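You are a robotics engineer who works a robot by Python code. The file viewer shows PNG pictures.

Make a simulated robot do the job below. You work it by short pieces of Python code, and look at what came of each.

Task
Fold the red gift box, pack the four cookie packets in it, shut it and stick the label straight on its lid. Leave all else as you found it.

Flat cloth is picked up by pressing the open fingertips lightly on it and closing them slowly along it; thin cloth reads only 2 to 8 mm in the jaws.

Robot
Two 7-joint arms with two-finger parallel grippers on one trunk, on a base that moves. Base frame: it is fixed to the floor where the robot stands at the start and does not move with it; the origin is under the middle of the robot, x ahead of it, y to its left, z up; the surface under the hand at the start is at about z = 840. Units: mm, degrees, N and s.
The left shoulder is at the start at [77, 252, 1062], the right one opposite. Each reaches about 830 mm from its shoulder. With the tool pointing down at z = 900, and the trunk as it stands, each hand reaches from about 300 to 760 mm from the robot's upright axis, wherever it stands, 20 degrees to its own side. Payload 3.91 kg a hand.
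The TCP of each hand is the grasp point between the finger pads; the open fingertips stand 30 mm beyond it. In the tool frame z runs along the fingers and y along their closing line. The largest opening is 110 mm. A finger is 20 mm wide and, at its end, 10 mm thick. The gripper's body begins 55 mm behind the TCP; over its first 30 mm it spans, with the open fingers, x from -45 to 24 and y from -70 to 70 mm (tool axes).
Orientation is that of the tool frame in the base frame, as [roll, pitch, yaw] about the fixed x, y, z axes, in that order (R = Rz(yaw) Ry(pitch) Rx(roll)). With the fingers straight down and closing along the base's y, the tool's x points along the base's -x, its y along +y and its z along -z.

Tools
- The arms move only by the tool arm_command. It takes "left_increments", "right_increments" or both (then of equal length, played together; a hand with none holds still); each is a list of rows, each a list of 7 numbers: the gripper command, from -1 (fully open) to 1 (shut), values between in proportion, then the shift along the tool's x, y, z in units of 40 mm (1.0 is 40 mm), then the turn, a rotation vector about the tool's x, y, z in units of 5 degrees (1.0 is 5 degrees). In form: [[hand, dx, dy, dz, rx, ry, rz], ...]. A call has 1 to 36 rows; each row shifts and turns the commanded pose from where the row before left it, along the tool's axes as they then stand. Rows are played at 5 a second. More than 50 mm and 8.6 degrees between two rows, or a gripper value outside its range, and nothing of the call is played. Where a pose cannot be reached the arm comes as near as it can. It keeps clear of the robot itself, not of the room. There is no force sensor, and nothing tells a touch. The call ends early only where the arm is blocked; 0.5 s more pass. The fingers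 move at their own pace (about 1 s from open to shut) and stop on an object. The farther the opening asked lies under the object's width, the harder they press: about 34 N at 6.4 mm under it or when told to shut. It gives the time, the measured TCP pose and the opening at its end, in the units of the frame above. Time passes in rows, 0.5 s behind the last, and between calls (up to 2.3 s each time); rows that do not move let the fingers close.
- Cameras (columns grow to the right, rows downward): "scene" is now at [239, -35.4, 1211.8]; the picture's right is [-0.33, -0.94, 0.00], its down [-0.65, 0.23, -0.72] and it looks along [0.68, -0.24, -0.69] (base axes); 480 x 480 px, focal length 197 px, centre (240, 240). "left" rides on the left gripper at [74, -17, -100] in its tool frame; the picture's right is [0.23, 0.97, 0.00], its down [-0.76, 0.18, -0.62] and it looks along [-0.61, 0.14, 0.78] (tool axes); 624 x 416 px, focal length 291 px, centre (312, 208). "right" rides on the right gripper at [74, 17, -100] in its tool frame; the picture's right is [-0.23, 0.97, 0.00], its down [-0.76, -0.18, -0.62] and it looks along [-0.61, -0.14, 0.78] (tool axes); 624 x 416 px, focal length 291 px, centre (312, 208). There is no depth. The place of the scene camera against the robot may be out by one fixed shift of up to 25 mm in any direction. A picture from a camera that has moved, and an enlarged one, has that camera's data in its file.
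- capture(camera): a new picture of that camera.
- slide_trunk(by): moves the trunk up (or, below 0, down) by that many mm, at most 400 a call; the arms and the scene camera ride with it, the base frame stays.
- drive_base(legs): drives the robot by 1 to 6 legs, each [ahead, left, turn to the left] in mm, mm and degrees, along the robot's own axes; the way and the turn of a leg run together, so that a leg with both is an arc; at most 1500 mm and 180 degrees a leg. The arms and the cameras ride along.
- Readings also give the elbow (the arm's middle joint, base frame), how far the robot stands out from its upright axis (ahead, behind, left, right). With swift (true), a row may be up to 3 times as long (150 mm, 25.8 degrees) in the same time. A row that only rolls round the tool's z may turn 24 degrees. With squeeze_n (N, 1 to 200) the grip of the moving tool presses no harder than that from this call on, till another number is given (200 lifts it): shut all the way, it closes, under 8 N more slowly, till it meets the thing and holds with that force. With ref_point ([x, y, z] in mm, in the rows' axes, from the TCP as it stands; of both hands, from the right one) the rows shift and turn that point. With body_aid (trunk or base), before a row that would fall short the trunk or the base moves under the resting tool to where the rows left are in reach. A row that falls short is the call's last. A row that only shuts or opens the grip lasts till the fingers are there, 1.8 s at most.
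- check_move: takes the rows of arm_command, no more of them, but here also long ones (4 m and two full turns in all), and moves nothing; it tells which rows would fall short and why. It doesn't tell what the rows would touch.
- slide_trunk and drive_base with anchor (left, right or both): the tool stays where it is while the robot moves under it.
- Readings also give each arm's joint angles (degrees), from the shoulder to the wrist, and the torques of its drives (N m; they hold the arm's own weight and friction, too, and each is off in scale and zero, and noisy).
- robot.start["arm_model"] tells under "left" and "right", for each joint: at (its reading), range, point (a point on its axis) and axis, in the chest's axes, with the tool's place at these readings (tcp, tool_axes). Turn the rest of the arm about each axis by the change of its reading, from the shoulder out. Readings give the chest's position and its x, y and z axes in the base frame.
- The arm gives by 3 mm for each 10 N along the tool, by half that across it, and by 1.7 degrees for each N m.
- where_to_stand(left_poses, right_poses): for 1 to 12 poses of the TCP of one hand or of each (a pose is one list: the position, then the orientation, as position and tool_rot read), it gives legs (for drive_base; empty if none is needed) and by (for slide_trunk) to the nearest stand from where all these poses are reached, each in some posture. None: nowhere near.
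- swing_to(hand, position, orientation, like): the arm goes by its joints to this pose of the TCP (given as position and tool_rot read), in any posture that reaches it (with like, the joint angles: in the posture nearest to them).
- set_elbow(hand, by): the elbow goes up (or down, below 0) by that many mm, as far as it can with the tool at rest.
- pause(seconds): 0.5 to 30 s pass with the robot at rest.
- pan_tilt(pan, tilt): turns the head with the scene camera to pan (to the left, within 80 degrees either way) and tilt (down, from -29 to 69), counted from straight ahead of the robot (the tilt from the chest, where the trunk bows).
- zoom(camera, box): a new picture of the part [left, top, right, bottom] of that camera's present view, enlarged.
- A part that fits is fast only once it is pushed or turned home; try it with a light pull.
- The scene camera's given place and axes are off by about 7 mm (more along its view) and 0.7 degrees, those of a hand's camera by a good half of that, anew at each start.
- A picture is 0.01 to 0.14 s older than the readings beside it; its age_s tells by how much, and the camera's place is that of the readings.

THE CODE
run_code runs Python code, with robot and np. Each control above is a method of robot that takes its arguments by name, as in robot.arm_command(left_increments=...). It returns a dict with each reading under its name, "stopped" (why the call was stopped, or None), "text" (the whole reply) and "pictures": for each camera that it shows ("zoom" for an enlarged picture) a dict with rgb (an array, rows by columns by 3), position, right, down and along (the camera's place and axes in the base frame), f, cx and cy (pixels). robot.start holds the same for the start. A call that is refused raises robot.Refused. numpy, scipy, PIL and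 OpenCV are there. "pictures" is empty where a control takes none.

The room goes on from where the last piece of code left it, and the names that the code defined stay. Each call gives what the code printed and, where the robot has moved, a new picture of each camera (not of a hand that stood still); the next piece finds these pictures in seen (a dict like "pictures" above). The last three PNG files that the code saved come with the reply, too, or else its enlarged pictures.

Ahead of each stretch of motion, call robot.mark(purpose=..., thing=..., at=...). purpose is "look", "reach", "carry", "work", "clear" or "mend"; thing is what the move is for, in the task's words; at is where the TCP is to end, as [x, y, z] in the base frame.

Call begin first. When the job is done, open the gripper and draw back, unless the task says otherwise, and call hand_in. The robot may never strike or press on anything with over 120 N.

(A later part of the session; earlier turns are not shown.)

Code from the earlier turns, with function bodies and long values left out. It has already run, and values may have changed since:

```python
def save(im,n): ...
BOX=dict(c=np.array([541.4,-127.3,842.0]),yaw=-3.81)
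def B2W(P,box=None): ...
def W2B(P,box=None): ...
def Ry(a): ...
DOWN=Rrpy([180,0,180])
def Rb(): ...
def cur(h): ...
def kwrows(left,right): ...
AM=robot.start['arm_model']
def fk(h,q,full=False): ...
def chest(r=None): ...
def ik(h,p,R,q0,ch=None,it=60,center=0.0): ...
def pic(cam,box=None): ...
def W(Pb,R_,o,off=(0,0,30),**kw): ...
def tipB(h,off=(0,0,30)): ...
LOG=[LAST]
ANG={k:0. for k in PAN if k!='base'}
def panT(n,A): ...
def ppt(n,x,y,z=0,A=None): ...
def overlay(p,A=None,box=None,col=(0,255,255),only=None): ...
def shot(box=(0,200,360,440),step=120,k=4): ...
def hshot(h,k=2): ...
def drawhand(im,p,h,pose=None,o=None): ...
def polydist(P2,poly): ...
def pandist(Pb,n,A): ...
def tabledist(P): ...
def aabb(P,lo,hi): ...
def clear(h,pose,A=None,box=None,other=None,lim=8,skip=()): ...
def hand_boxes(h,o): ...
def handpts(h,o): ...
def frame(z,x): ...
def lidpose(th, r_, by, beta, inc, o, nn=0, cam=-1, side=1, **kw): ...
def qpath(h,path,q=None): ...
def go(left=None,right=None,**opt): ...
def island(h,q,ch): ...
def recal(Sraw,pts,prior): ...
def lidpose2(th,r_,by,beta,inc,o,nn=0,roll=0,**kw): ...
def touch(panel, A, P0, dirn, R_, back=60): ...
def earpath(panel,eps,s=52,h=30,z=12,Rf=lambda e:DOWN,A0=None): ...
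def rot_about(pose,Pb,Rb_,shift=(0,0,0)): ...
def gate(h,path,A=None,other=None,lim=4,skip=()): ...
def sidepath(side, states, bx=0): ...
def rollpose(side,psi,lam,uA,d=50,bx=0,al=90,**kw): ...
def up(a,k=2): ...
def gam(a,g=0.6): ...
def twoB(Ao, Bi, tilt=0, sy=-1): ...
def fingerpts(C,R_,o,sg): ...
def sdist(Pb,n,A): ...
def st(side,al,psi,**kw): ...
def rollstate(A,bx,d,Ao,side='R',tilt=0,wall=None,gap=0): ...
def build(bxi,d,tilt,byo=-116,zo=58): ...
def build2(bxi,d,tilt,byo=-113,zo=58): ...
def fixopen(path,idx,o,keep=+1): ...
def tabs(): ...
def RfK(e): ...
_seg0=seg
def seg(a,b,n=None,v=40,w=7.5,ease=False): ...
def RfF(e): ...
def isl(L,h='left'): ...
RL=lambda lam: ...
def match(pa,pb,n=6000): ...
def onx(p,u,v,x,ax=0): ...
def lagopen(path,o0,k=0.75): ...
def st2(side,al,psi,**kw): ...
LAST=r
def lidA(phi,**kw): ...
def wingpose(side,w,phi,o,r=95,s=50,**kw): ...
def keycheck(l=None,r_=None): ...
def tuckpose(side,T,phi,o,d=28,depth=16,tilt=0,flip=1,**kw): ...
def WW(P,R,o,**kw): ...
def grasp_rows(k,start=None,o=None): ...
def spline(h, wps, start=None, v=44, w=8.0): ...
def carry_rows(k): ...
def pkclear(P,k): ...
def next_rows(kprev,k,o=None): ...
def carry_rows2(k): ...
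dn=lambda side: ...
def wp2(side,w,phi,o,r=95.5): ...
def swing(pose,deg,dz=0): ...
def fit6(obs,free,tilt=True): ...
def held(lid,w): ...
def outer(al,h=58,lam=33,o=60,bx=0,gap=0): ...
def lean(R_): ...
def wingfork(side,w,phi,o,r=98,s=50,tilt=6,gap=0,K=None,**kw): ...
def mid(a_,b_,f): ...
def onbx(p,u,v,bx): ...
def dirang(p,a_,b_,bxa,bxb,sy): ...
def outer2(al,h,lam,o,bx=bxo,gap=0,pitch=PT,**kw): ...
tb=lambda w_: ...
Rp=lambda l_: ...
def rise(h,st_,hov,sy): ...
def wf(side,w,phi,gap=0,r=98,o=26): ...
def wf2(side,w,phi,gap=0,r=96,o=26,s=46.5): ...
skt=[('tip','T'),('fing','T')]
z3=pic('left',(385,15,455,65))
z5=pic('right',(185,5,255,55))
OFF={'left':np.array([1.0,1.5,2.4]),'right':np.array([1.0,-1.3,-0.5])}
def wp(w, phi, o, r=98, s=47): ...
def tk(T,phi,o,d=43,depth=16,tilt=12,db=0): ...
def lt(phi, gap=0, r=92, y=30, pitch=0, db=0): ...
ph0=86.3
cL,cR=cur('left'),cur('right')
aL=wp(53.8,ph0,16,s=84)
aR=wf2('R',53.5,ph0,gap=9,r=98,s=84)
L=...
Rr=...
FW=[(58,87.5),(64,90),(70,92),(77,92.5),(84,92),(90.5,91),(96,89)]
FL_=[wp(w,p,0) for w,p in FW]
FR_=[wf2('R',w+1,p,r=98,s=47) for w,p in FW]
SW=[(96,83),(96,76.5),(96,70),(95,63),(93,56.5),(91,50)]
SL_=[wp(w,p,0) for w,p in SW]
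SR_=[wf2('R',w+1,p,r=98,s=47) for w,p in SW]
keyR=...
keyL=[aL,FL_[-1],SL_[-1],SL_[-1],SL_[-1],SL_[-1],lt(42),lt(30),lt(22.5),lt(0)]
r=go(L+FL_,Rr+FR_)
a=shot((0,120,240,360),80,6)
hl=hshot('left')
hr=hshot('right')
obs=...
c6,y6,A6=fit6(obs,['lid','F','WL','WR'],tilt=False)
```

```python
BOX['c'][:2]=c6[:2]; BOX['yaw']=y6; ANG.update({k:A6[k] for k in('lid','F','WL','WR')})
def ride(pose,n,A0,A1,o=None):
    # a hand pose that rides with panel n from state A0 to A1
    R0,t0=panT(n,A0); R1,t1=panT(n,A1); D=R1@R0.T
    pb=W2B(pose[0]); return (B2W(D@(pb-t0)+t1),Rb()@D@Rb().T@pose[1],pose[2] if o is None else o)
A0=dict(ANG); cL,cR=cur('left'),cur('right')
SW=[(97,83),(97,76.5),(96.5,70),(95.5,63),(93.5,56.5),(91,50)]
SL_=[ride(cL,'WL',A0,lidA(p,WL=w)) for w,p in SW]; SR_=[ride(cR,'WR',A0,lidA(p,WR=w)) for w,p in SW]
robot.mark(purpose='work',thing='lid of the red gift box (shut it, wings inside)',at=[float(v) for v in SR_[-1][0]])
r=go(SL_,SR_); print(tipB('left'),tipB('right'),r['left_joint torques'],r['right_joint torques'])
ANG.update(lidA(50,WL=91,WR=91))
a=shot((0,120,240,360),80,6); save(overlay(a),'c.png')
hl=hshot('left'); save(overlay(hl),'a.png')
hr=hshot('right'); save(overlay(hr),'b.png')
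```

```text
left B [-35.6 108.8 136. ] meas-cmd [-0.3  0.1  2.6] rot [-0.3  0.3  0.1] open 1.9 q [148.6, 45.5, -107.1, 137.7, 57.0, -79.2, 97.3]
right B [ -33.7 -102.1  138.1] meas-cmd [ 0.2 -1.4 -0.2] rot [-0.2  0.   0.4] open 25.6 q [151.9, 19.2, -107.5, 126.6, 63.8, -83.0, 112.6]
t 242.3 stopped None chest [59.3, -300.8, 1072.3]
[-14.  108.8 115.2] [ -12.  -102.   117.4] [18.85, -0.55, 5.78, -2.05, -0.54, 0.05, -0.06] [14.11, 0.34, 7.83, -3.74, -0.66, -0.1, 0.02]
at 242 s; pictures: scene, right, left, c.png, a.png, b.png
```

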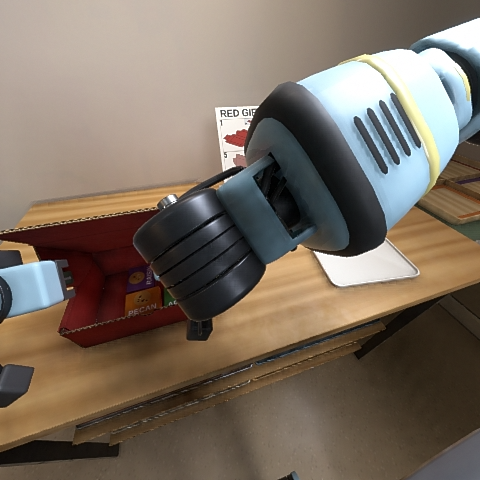

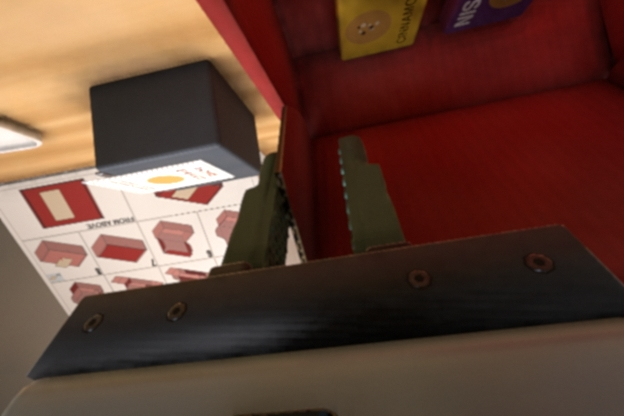

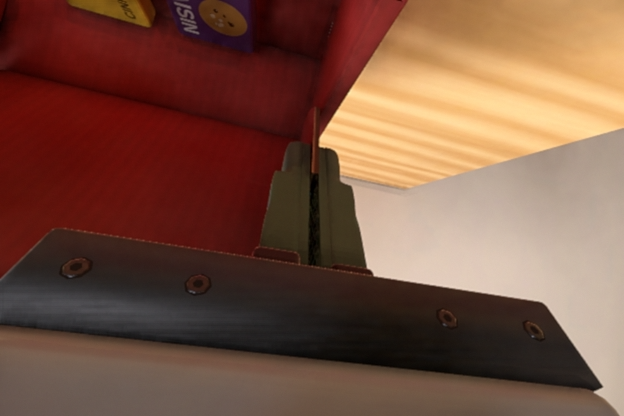

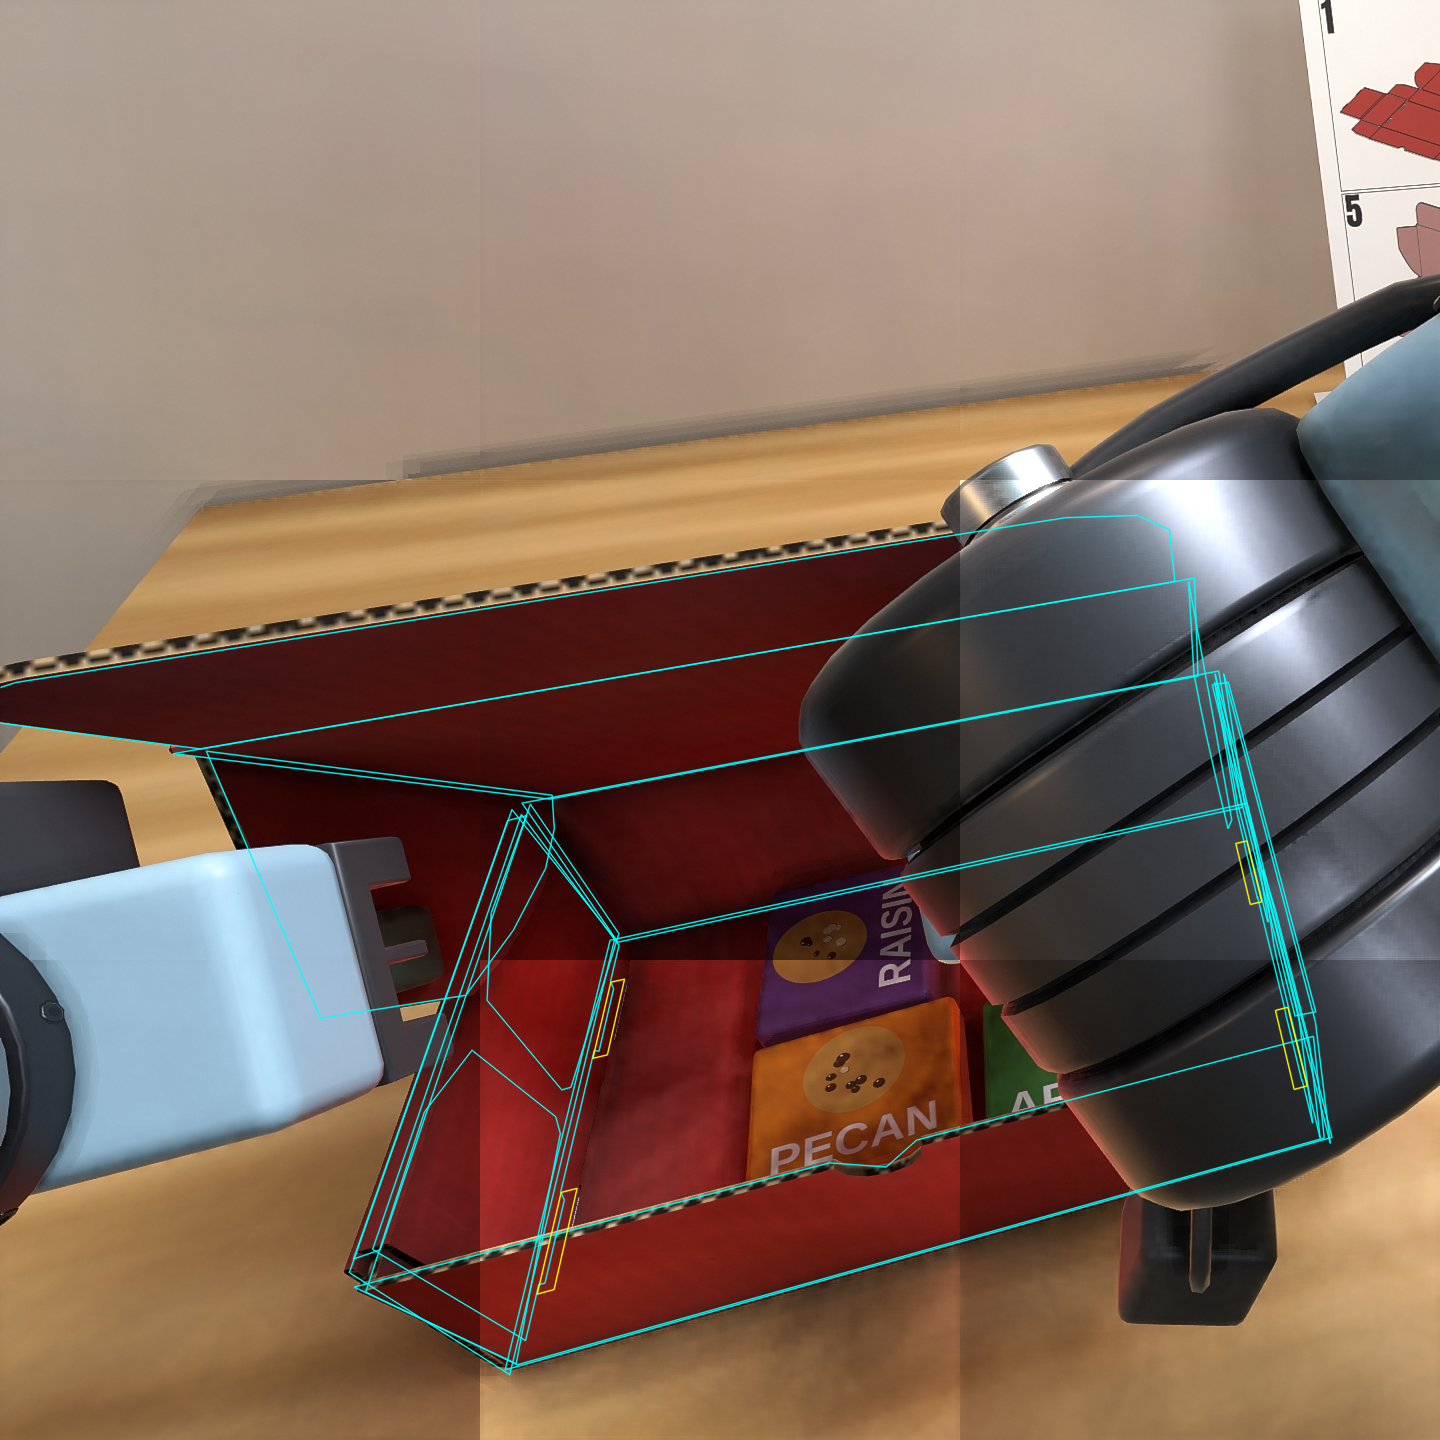

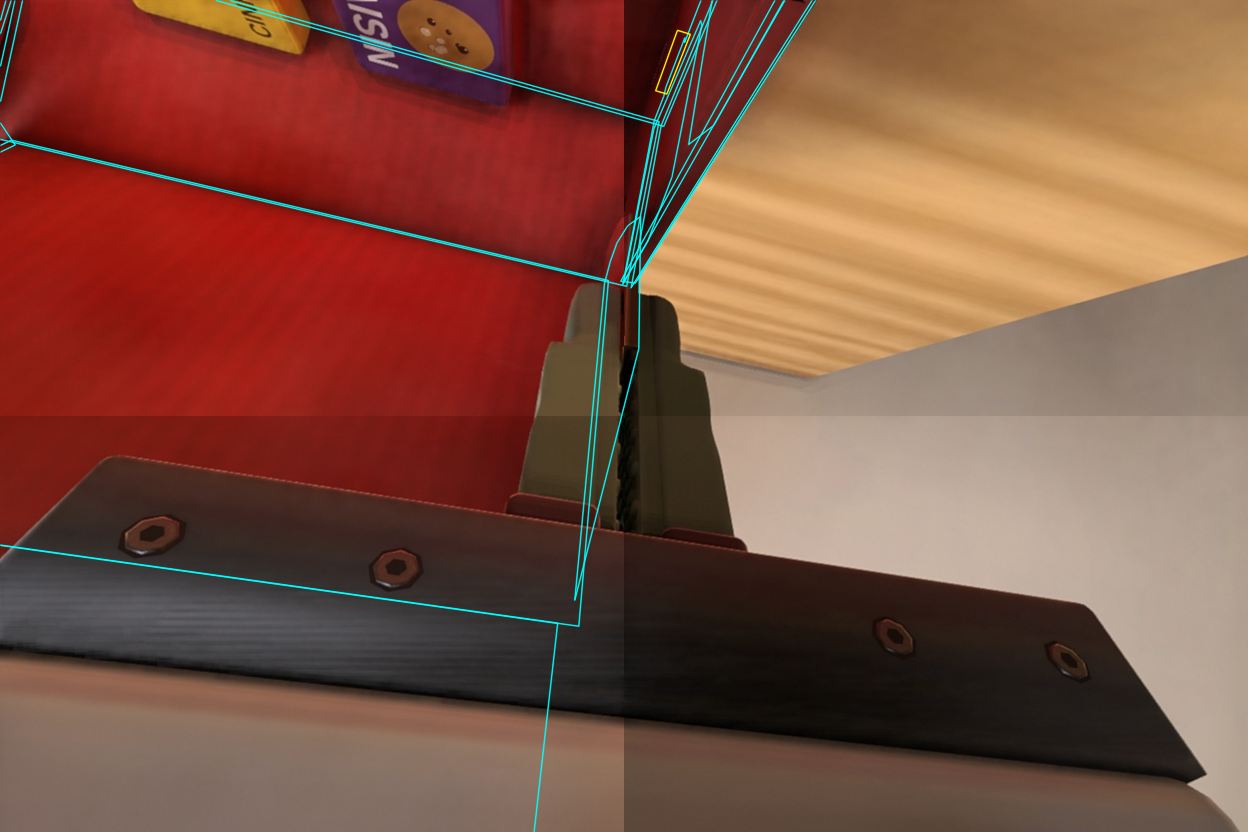

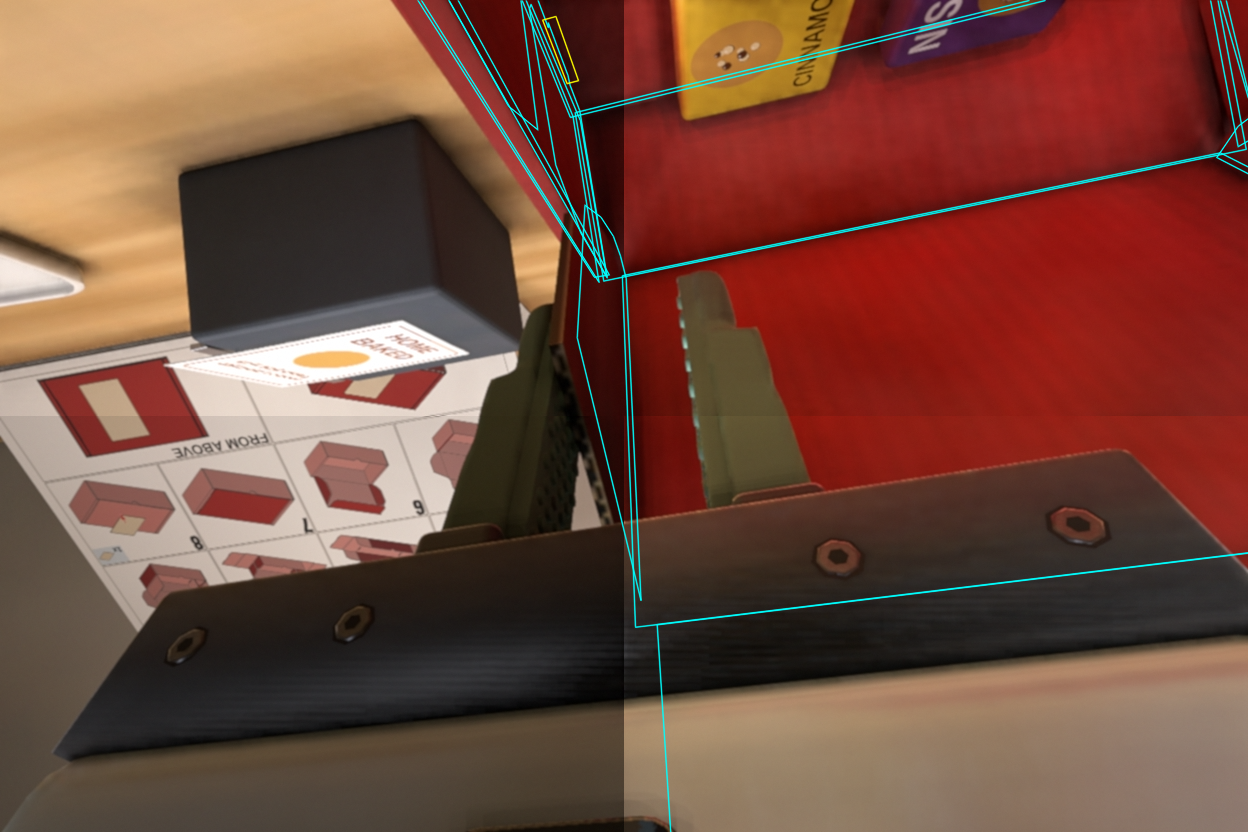

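```python
z2=pic('right',(250,75,340,165)); save(gam(z2['rgb'],0.4),'a.png')
z1=pic('left',(275,75,365,165)); save(gam(z1['rgb'],0.4),'b.png')
def tk(T,phi,o,d=43,depth=13.5,tilt=8,db=0):
    p,R,o_=tuckpose('R',T,phi,o,d=d,depth=depth,tilt=tilt,flip=-1)[:3]; return (p-OFF['right']+[db,0,0],R,o_)
cR=cur('right'); cL=cur('left')
pg=tk(0,50,24,depth=-22)
def lidpt(r_,s_,y,phi=50): return B2W(ppt('lid',151.5+r_,y,s_,lidA(phi)))
e0=(cR[0]+[0,-5,0],cR[1],26.)
Rr=[e0]+spline('right',[WW(lidpt(142,50,-108),cR[1],26),WW(lidpt(160,48,-140),mid(cR[1],pg[1],0.2),26),WW(lidpt(180,30,-165),mid(cR[1],pg[1],0.55),26),WW(lidpt(192,6,-150),mid(cR[1],pg[1],0.88),24),pg],start=e0,v=44,w=8.4)
for w_ in Rr: print(tb(w_),round(w_[2]),clear('right',w_,ANG,other=cL,lim=10))
keycheck(None,Rr)
for T,phi in[(97,30),(96,22.5)]:
    A_=lidA(phi,T=T,WL=90,WR=90); print(T,phi,tb(tk(T,phi,3)),clear('right',tk(T,phi,3),A_,lim=10,skip=skt))
```

```text
[ -12.  -105.6  117.6] 26 {'tip-WR': 5.5, 'fing-WR': 5.6, 'xbox-T': 8.9}
[ -44.7 -107.9  146.6] 26 {}
[ -49.3 -113.3  153.8] 26 {}
[ -52.4 -126.1  157.9] 26 {}
[ -54.6 -138.1  161.3] 26 {}
[ -56.1 -145.2  165.7] 26 {}
[ -56.6 -152.1  170.5] 26 {}
[ -56.4 -158.5  175.4] 26 {}
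[ -55.7 -163.2  180.4] 26 {}
[ -54.8 -165.5  185.3] 26 {}
[ -54.  -164.6  190. ] 26 {}
[ -52.5 -162.2  194.6] 26 {}
[ -50.3 -159.5  199.3] 25 {}
[ -47.8 -156.6  204. ] 25 {}
[ -45.4 -153.5  208.7] 24 {}
[ -43.6 -150.3  213.4] 24 {}
[ -42.5 -142.1  218. ] 24 {}
[ -41.8 -128.   222.4] 24 {}
    every row is in reach
97 30 [-65.7 -92.5 109. ] {'tip-WR': 2.9, 'fing-WR': 2.2}
96 22.5 [-70.  -92.5  89.3] {'tip-WR': 3.4, 'tip-OR': 7.7, 'tip-SR': 4.9, 'tip-IR': 6.3, 'fing-WR': 2.2, 'fing-FR': 8.6, 'fing-OR': 6.2, 'fing-SR': 3.7, 'fing-IR': 5.4}
at 242 s; pictures: scene, a.png, b.png
```

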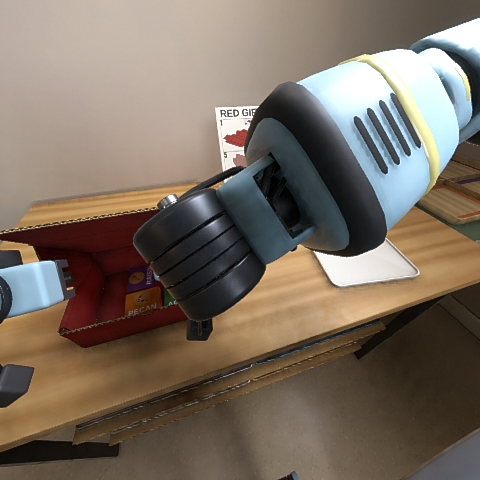

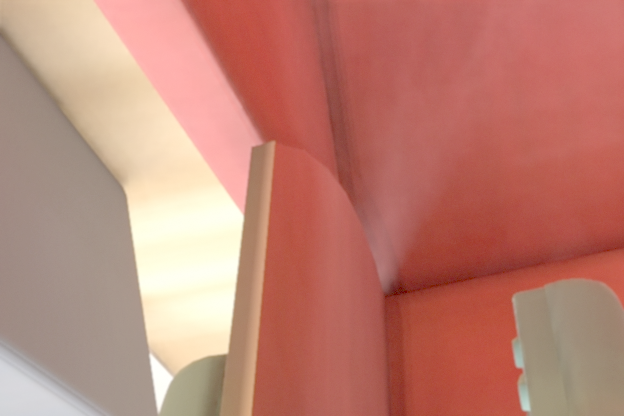

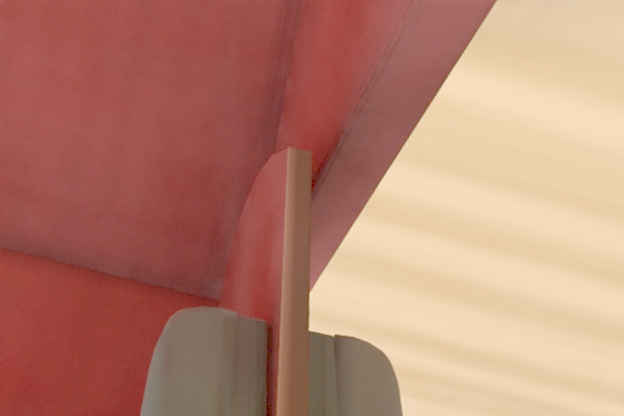

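```python
robot.mark(purpose='reach',thing='front flap of the lid of the red gift box',at=[float(v) for v in pg[0]])
r=go(None,Rr); print(tipB('left'),tipB('right'))
ANG.update(WR=89)
a=shot((0,120,240,360),80,6); save(overlay(a),'c.png')
hr=hshot('right'); save(overlay(hr),'b.png')
```

```text
left B [-35.5 108.7 136. ] meas-cmd [-0.2 -0.   2.6] rot [-0.   0.4  0.2] open 1.9 q [148.3, 45.3, -107.4, 137.6, 56.7, -79.1, 97.3]
right B [ -37.9 -157.6  219. ] meas-cmd [ 1.2  0.2 -0.2] rot [-0.1  0.4  0.2] open 24.2 q [87.9, 51.4, -49.6, 111.2, 153.9, -44.2, 70.4]
t 246.3 stopped None chest [60.1, -300.0, 1073.1]
[-14.  108.8 115.1] [ -40.6 -127.9  222.2]
at 246 s; pictures: scene, right, c.png, b.png
```

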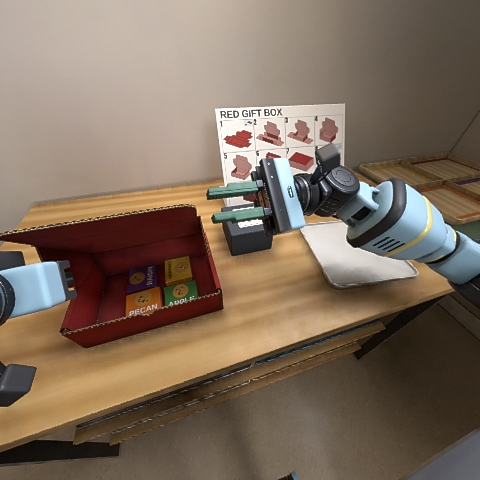

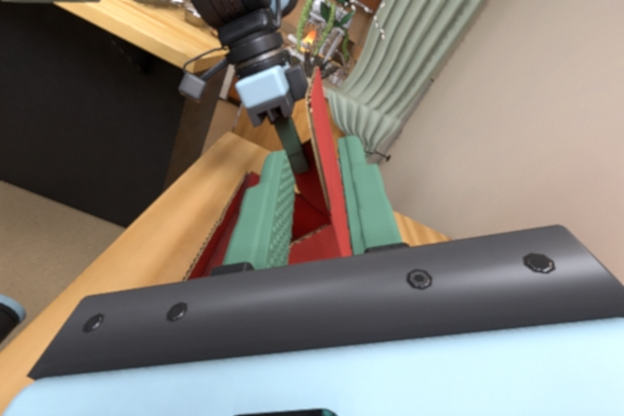

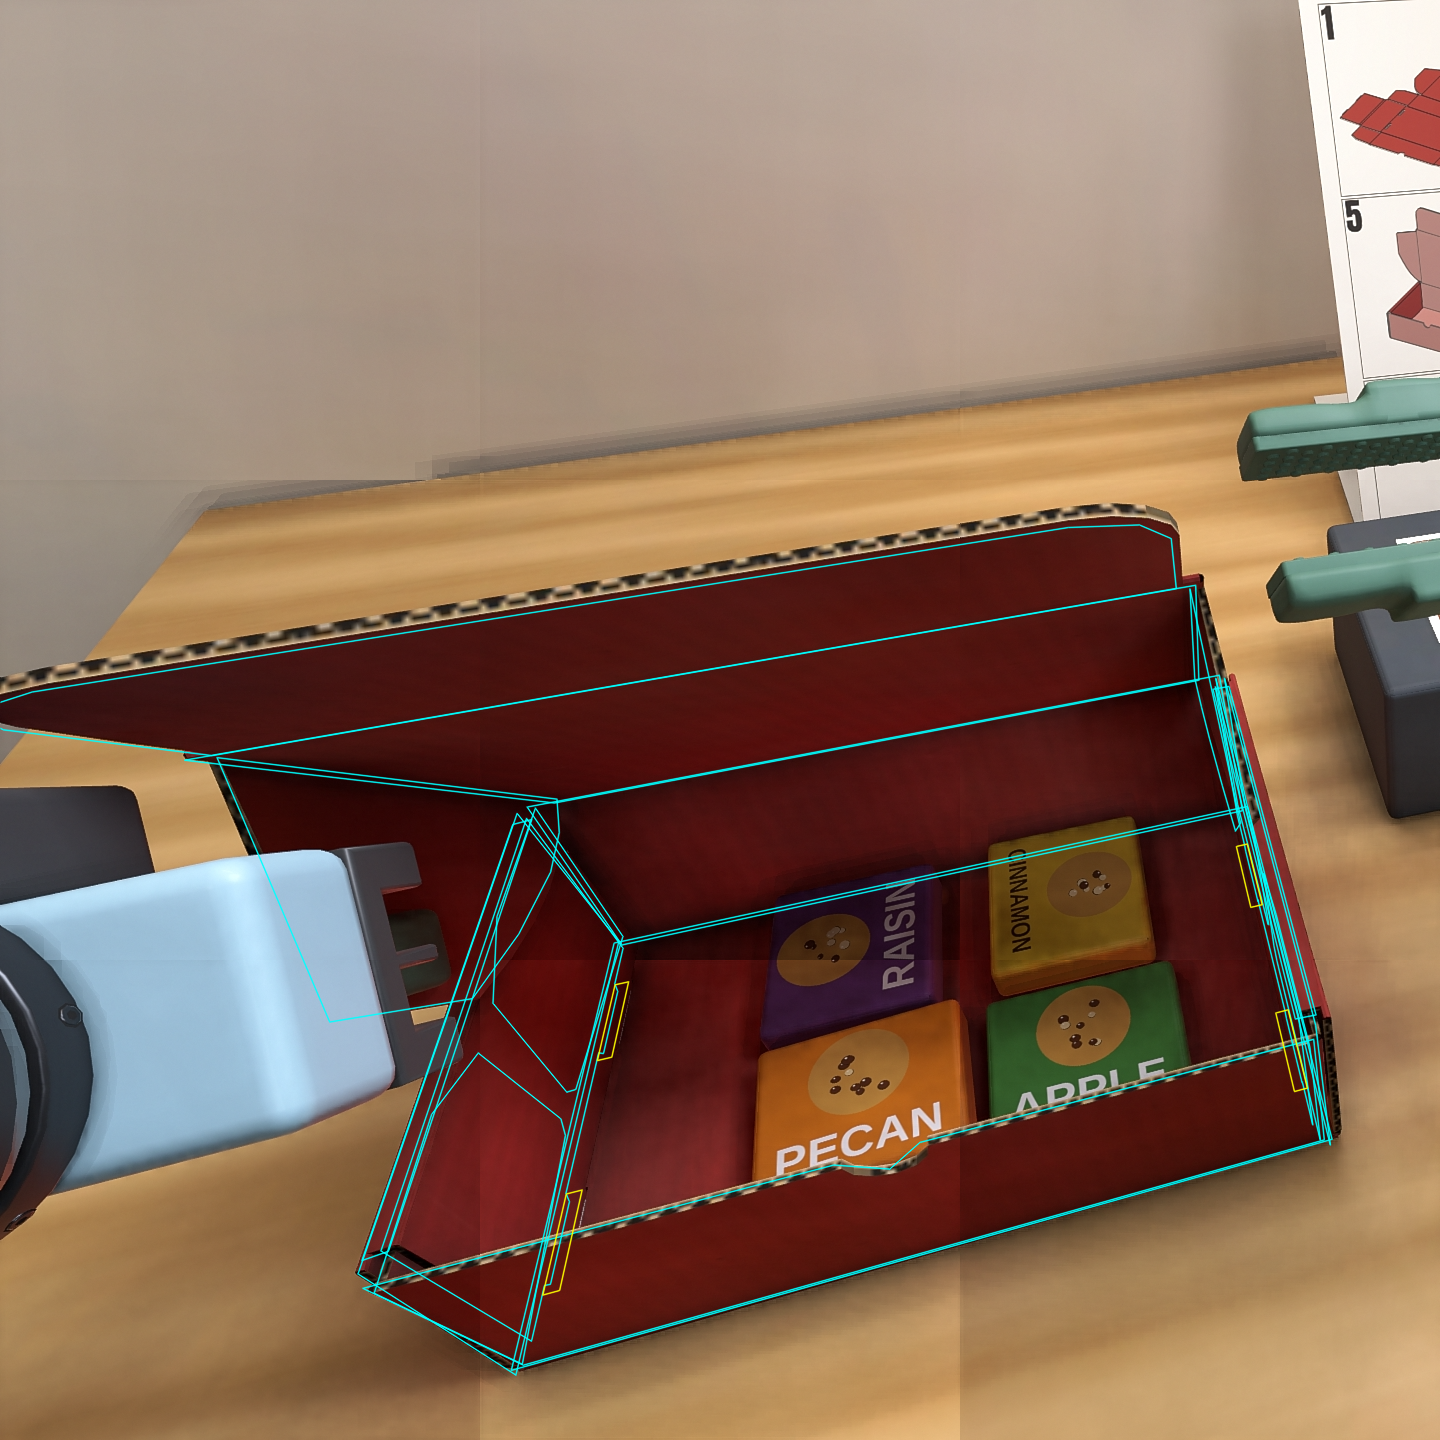

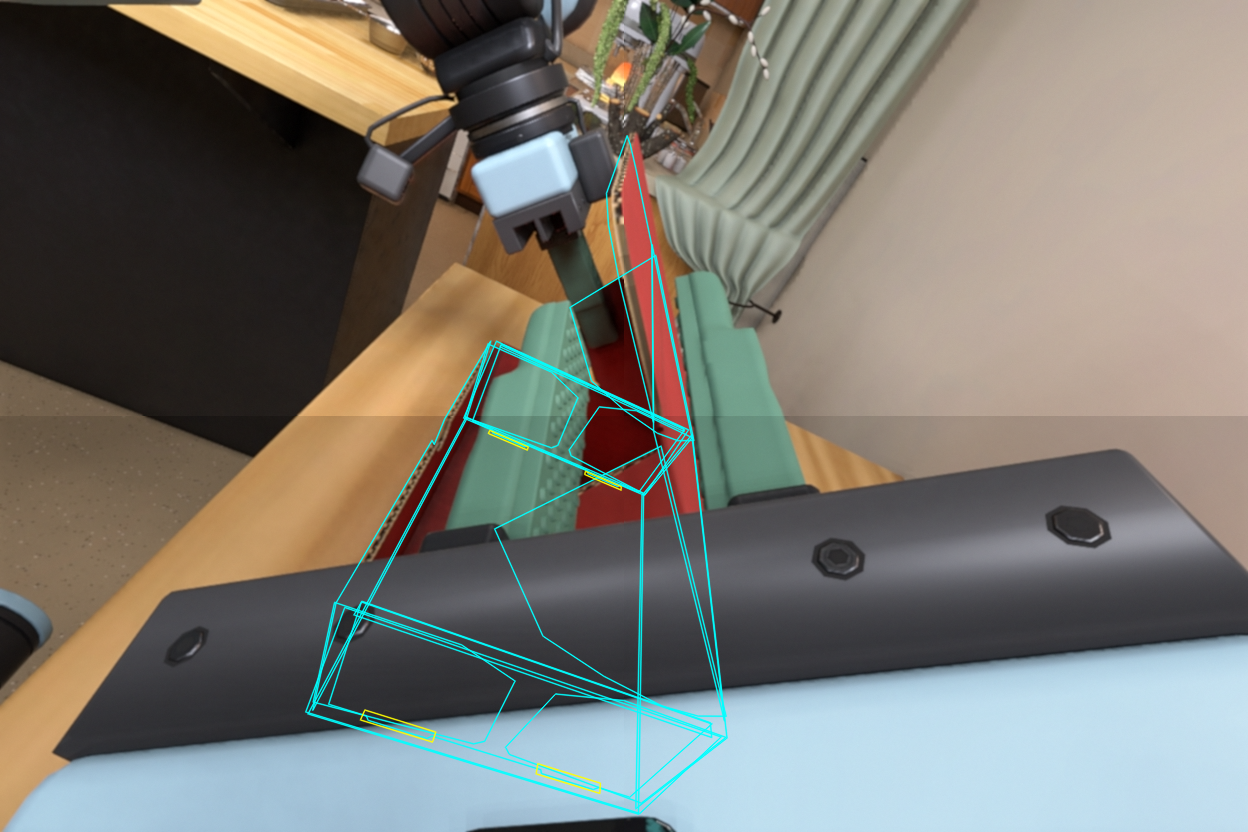

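```python
obs=[(a,'OL',-80.3,196.8,356,1274,-2.7),(a,'OL',-80.3,123,518,1372,-2.7),(a,'F',-151.8,120.5,372,1292,-2.7),(a,'F',-151.8,-11,926,1147,-2.7),(a,'OR',-80.3,-123,1341,1135,-2.7),(a,'OR',-80.3,-196.8,1331,1018,-2.7),
(a,'lid',305,112.4,184,756),(a,'lid',305,-112.4,1203,581),(a,'T',305,-107.3,1182,581),(a,'T',352,-107.3,1178,533),(hr,'T',372,87,628,134),(hr,'T',372,-87,609,190),(hr,'T',352,-107.3,613,222)]
c6,y6,A6=fit6(obs[:-2],['lid','F'],tilt=False); c7=fit6(obs[:-2],['lid','F'])
print(LAST['right_elbow'],LAST['left_elbow'])
```

```text
c [ 518.6 -249.5  842.3] yaw -1.6 roll,pitch [-0. -0.] {'lid': 44.9, 'F': 85.8} res [0.2 1.4 0.5 0.7 0.6 0.4 2.1 0.6 0.5 0.3 1.2]
corner heights [-0.0, -0.0, 0.0, 0.0]
c [ 519.8 -249.7  843. ] yaw -1.8 roll,pitch [-0.1 -1. ] {'lid': 44.4, 'F': 85.9} res [0.1 0.7 0.3 0.5 0.3 0.4 0.8 0.6 0.3 0.2 0.6]
corner heights [-0.7, -0.5, 2.0, 2.2]
[271.9, -799.3, 952.4] [310.2, 167.7, 1165.9]
at 246 s; pictures: none, as the robot has not moved
```

```python
BOX['c'][:2]=c6[:2]; BOX['yaw']=y6; ANG.update(lid=44.7,F=85.8)
def armclear(h,q):
    _,_,pts,_=fk(h,q,True); c,C=chest(); P=np.array([c+C@p for p in pts])
    line=np.vstack([np.linspace(P[1],P[3],20),np.linspace(P[3],P[5],20)])
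    return aabb(line,(348,-1200,0),(1000,400,840)).min(),aabb(line,(380,-855,0),(605,-620,858)).min(),P[3].round(),P[5].round()
FT=[(0,50),(12,49),(25,47),(38,44.5),(51,42),(64,39),(77,36),(88,33),(97,30),(96,22.5)]
for cen in(0,5):
    q=np.array(LAST['right_joint angles'])
    for T,phi in FT:
        p,R,o=tk(T,phi,0); q,e,m=ik('right',p,R,q,it=24,center=cen)
        if T in(0,51,97,96): print(cen,T,phi,q.round(),round(e,1),round(m),[np.round(v) for v in armclear('right',q)])
print(AM['right']['range'])
print(robot.check_move(**kwrows(None,[tk(T,phi,0) for T,phi in FT]))['text'])
```

```text
0 0 50 [ 90.  47. -53. 111. 151. -40.  72.] 0.0 13 [np.float64(122.0), np.float64(120.0), array([ 293., -780.,  949.]), array([ 488., -559., 1041.])]
0 51 42 [ 79.  45. -43. 115. 133. -48.  24.] 0.0 29 [np.float64(94.0), np.float64(94.0), array([ 273., -772.,  906.]), array([ 468., -559., 1015.])]
0 97 30 [ 68.  41. -36. 116. 117. -52. -28.] 0.0 28 [np.float64(70.0), np.float64(70.0), array([ 251., -759.,  866.]), array([ 456., -558.,  979.])]
0 96 22.5 [ 65.  41. -36. 117. 115. -51. -35.] 0.0 27 [np.float64(63.0), np.float64(61.0), array([ 239., -758.,  856.]), array([ 448., -558.,  961.])]
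5 0 50 [ 83.  43. -43. 111. 140. -44.  81.] 0.0 24 [np.float64(96.0), np.float64(98.0), array([ 292., -763.,  918.]), array([ 488., -559., 1041.])]
5 51 42 [ 67.  30. -23. 115. 116. -64.  36.] 0.0 29 [np.float64(52.0), np.float64(59.0), array([ 266., -709.,  836.]), array([ 468., -559., 1015.])]
5 97 30 [ 59.  26. -19. 116. 103. -69. -20.] 0.0 28 [np.float64(41.0), np.float64(47.0), array([ 238., -690.,  804.]), array([ 456., -558.,  979.])]
5 96 22.5 [ 56.  26. -19. 117. 101. -69. -29.] 0.0 27 [np.float64(39.0), np.float64(43.0), array([ 223., -690.,  796.]), array([ 448., -558.,  961.])]
[[-66.0, 170.0], [-23.0, 147.0], [-147.0, 147.0], [2.0, 144.0], [-164.0, 164.0], [-115.0, 115.0], [-172.0, 172.0]]
every row is in reach
at 246 s; pictures: scene
```

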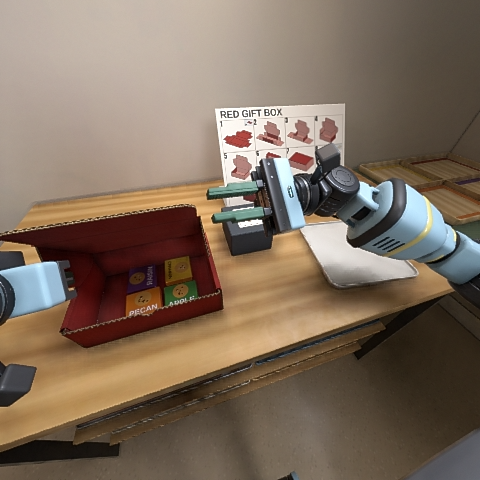

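```python
def swivel(h,p,R,q0,n=40,step=4):
    out=[]
    for sg in(1,-1):
        q=np.array(q0,float); prev=None
        for k in range(n):
            P,S,pts,axs=fk(h,q,True); J=np.vstack([np.cross(axs,P-pts).T/200,axs.T]); nv=np.linalg.svd(J)[2][-1]
            if prev is None: nv=nv*sg*np.sign(nv[0])
            elif nv@prev<0: nv=-nv
            prev=nv; q,e,m=ik(h,p,R,q+step*nv,it=12,center=0)
            if e>1 or m<3: break
            out.append((armclear(h,q),q.round()))
    return out
q=np.array(LAST['right_joint angles'])
for T,phi in FT:
    p,R,o=tk(T,phi,0); q,e,m=ik('right',p,R,q,it=24,center=0)
    if T in(0,25,51,77,97,96):
        b=max(swivel('right',p,R,q),key=lambda x:x[0][2][2]); print(T,phi,[np.round(v) for v in b[0]],b[1])
# which IK model matches the last move?
for cen in(0,0.3,1,2):
    q=np.array(LOG[-2]['right_joint angles'])
    for p,R,o in Rr: q,e,m=ik('right',p,R,q,it=16,center=cen)
    print(cen,q.round())
```

```text
0 50 [np.float64(144.0), np.float64(138.0), array([ 294., -790.,  974.]), array([ 488., -559., 1041.])] [ 96.  50. -61. 111. 160. -38.  64.]
25 47 [np.float64(151.0), np.float64(142.0), array([ 288., -797.,  980.]), array([ 478., -559., 1031.])] [ 98.  52. -65. 113. 160. -39.  35.]
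51 42 [np.float64(158.0), np.float64(144.0), array([ 283., -805.,  991.]), array([ 468., -559., 1015.])] [101.  54. -72. 115. 160. -38.   2.]
77 36 [np.float64(156.0), np.float64(140.0), array([ 281., -809., 1001.]), array([ 460., -558.,  996.])] [104.  55. -80. 116. 159. -35. -33.]
97 30 [np.float64(139.0), np.float64(127.0), array([ 280., -811., 1006.]), array([ 456., -558.,  979.])] [106.  56. -85. 116. 160. -31. -62.]
96 22.5 [np.float64(121.0), np.float64(111.0), array([ 277., -812.,  999.]), array([ 448., -558.,  961.])] [104.  56. -87. 117. 160. -29. -71.]
0 [ 96.  55. -60. 112. 164. -42.  61.]
0.3 [ 96.  55. -60. 112. 164. -42.  61.]
1 [ 93.  54. -56. 112. 160. -42.  65.]
2 [ 87.  51. -48. 112. 153. -44.  71.]
at 246 s; pictures: none, as the robot has not moved
```

```python
OFF['right']=np.array([1.2,0.0,-0.2]); OFF['left']=np.array([0.3,1.0,2.4])
ph=180-ANG['K']-ANG['lid']; print(ph)
def lt(phi,gap=0,r=92,y=45,pitch=0,db=0):
    A_=lidA(phi); R_=Ry(pitch)@DOWN
    p,R,o_=W(ppt('lid',151.5+r,y,-2.7-gap,A_)-R_[:,0]*10,R_,0)[:3]; return (p-OFF['left']+[db,0,0],R,o_)
Rr=[tk(0,ph,20,depth=-2),tk(0,ph,18),tk(0,ph,0)]
cL=cur('left'); e0=(cL[0],cL[1],15.); tgt=lt(ph,gap=8)
Lp=[e0]+spline('left',[WW(lidpt(144,51,113),cL[1],15),WW(lidpt(158,32,140),mid(cL[1],tgt[1],0.25),10),WW(lidpt(142,-10,143),mid(cL[1],tgt[1],0.7),0),WW(lidpt(108,-26,98),mid(cL[1],tgt[1],0.97),0),tgt],start=e0,v=44,w=8.4)+[lt(ph,gap=-0.5)]
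for w_ in Lp: print(tb(w_),round(w_[2]),clear('left',w_,ANG,other=Rr[-1],lim=10))
keycheck([cL]*3+Lp,Rr)
```

```text
50.3
[-13.8 110.3 112.7] 15 {'tip-WL': 5.0, 'fing-WL': 5.1}
[-46.4 112.3 144.8] 15 {}
[-45.2 131.4 164.3] 12 {}
[-37.  140.7 175.1] 8 {}
[-20.5 142.  182.7] 4 {}
[ -0.6 142.9 185.8] 0 {}
[ 24.6 121.2 178.2] 0 {}
[ 38.6  84.1 164.4] 0 {}
[ 43.7  44.  145.8] 0 {'tip-lid': 6.3}
[ 37.2  44.  140.4] 0 {'tip-lid': 0.0}
    every row is in reach
at 246 s; pictures: scene
```

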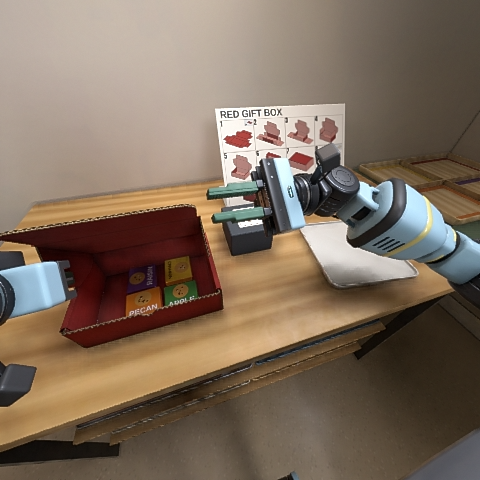

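```python
fine=[x for a_,b_ in zip(Lp[1:-2],Lp[2:-1]) for x in _seg0(a_,b_,3,40,7.5,False)]
print(gate('left',fine,lim=4))
robot.mark(purpose='reach',thing='front flap of the lid of the red gift box',at=[float(v) for v in Rr[-1][0]])
r=go(None,Rr)
if not r['stopped'] and 1.0<r['right_opening']<3.5:
    robot.mark(purpose='reach',thing='top of the lid of the red gift box (hold it down)',at=[float(v) for v in Lp[-1][0]])
    r=go(Lp)
print(tipB('left'),tipB('right'))
a=shot((0,120,240,360),80,6); save(overlay(a),'c.png')
hr=hshot('right'); save(overlay(hr),'b.png')
```

```text
True
left B [-35.8 110.5 136. ] meas-cmd [-0.3  0.1  2.6] rot [-0.   0.3  0.2] open 1.9 q [148.4, 45.3, -107.3, 137.6, 56.8, -79.3, 97.3]
right B [ -37.5 -124.   218.8] meas-cmd [ 1.  -0.5 -0.8] rot [-0.1  0.1  0.4] open 1.9 q [86.3, 44.5, -46.8, 110.6, 144.8, -43.1, 77.2]
t 247.6 stopped None chest [60.1, -301.0, 1073.9]
left B [ 38.2  45.8 172.2] meas-cmd [1.  1.8 1.8] rot [-0.3  0.   0.3] open 0.0 q [141.2, 21.6, -94.2, 81.5, 107.3, -95.2, 58.8]
right B [ -37.7 -125.2  219.5] meas-cmd [ 0.8 -1.7 -0.1] rot [0.1 0.1 0.4] open 1.8 q [85.8, 44.5, -46.6, 110.5, 144.9, -43.3, 76.6]
t 250.3 stopped None chest [60.5, -300.6, 1074.5]
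[ 38.2  45.6 142.2] [-40.5 -95.5 222.8]
at 250 s; pictures: scene, right, left, c.png, b.png
```

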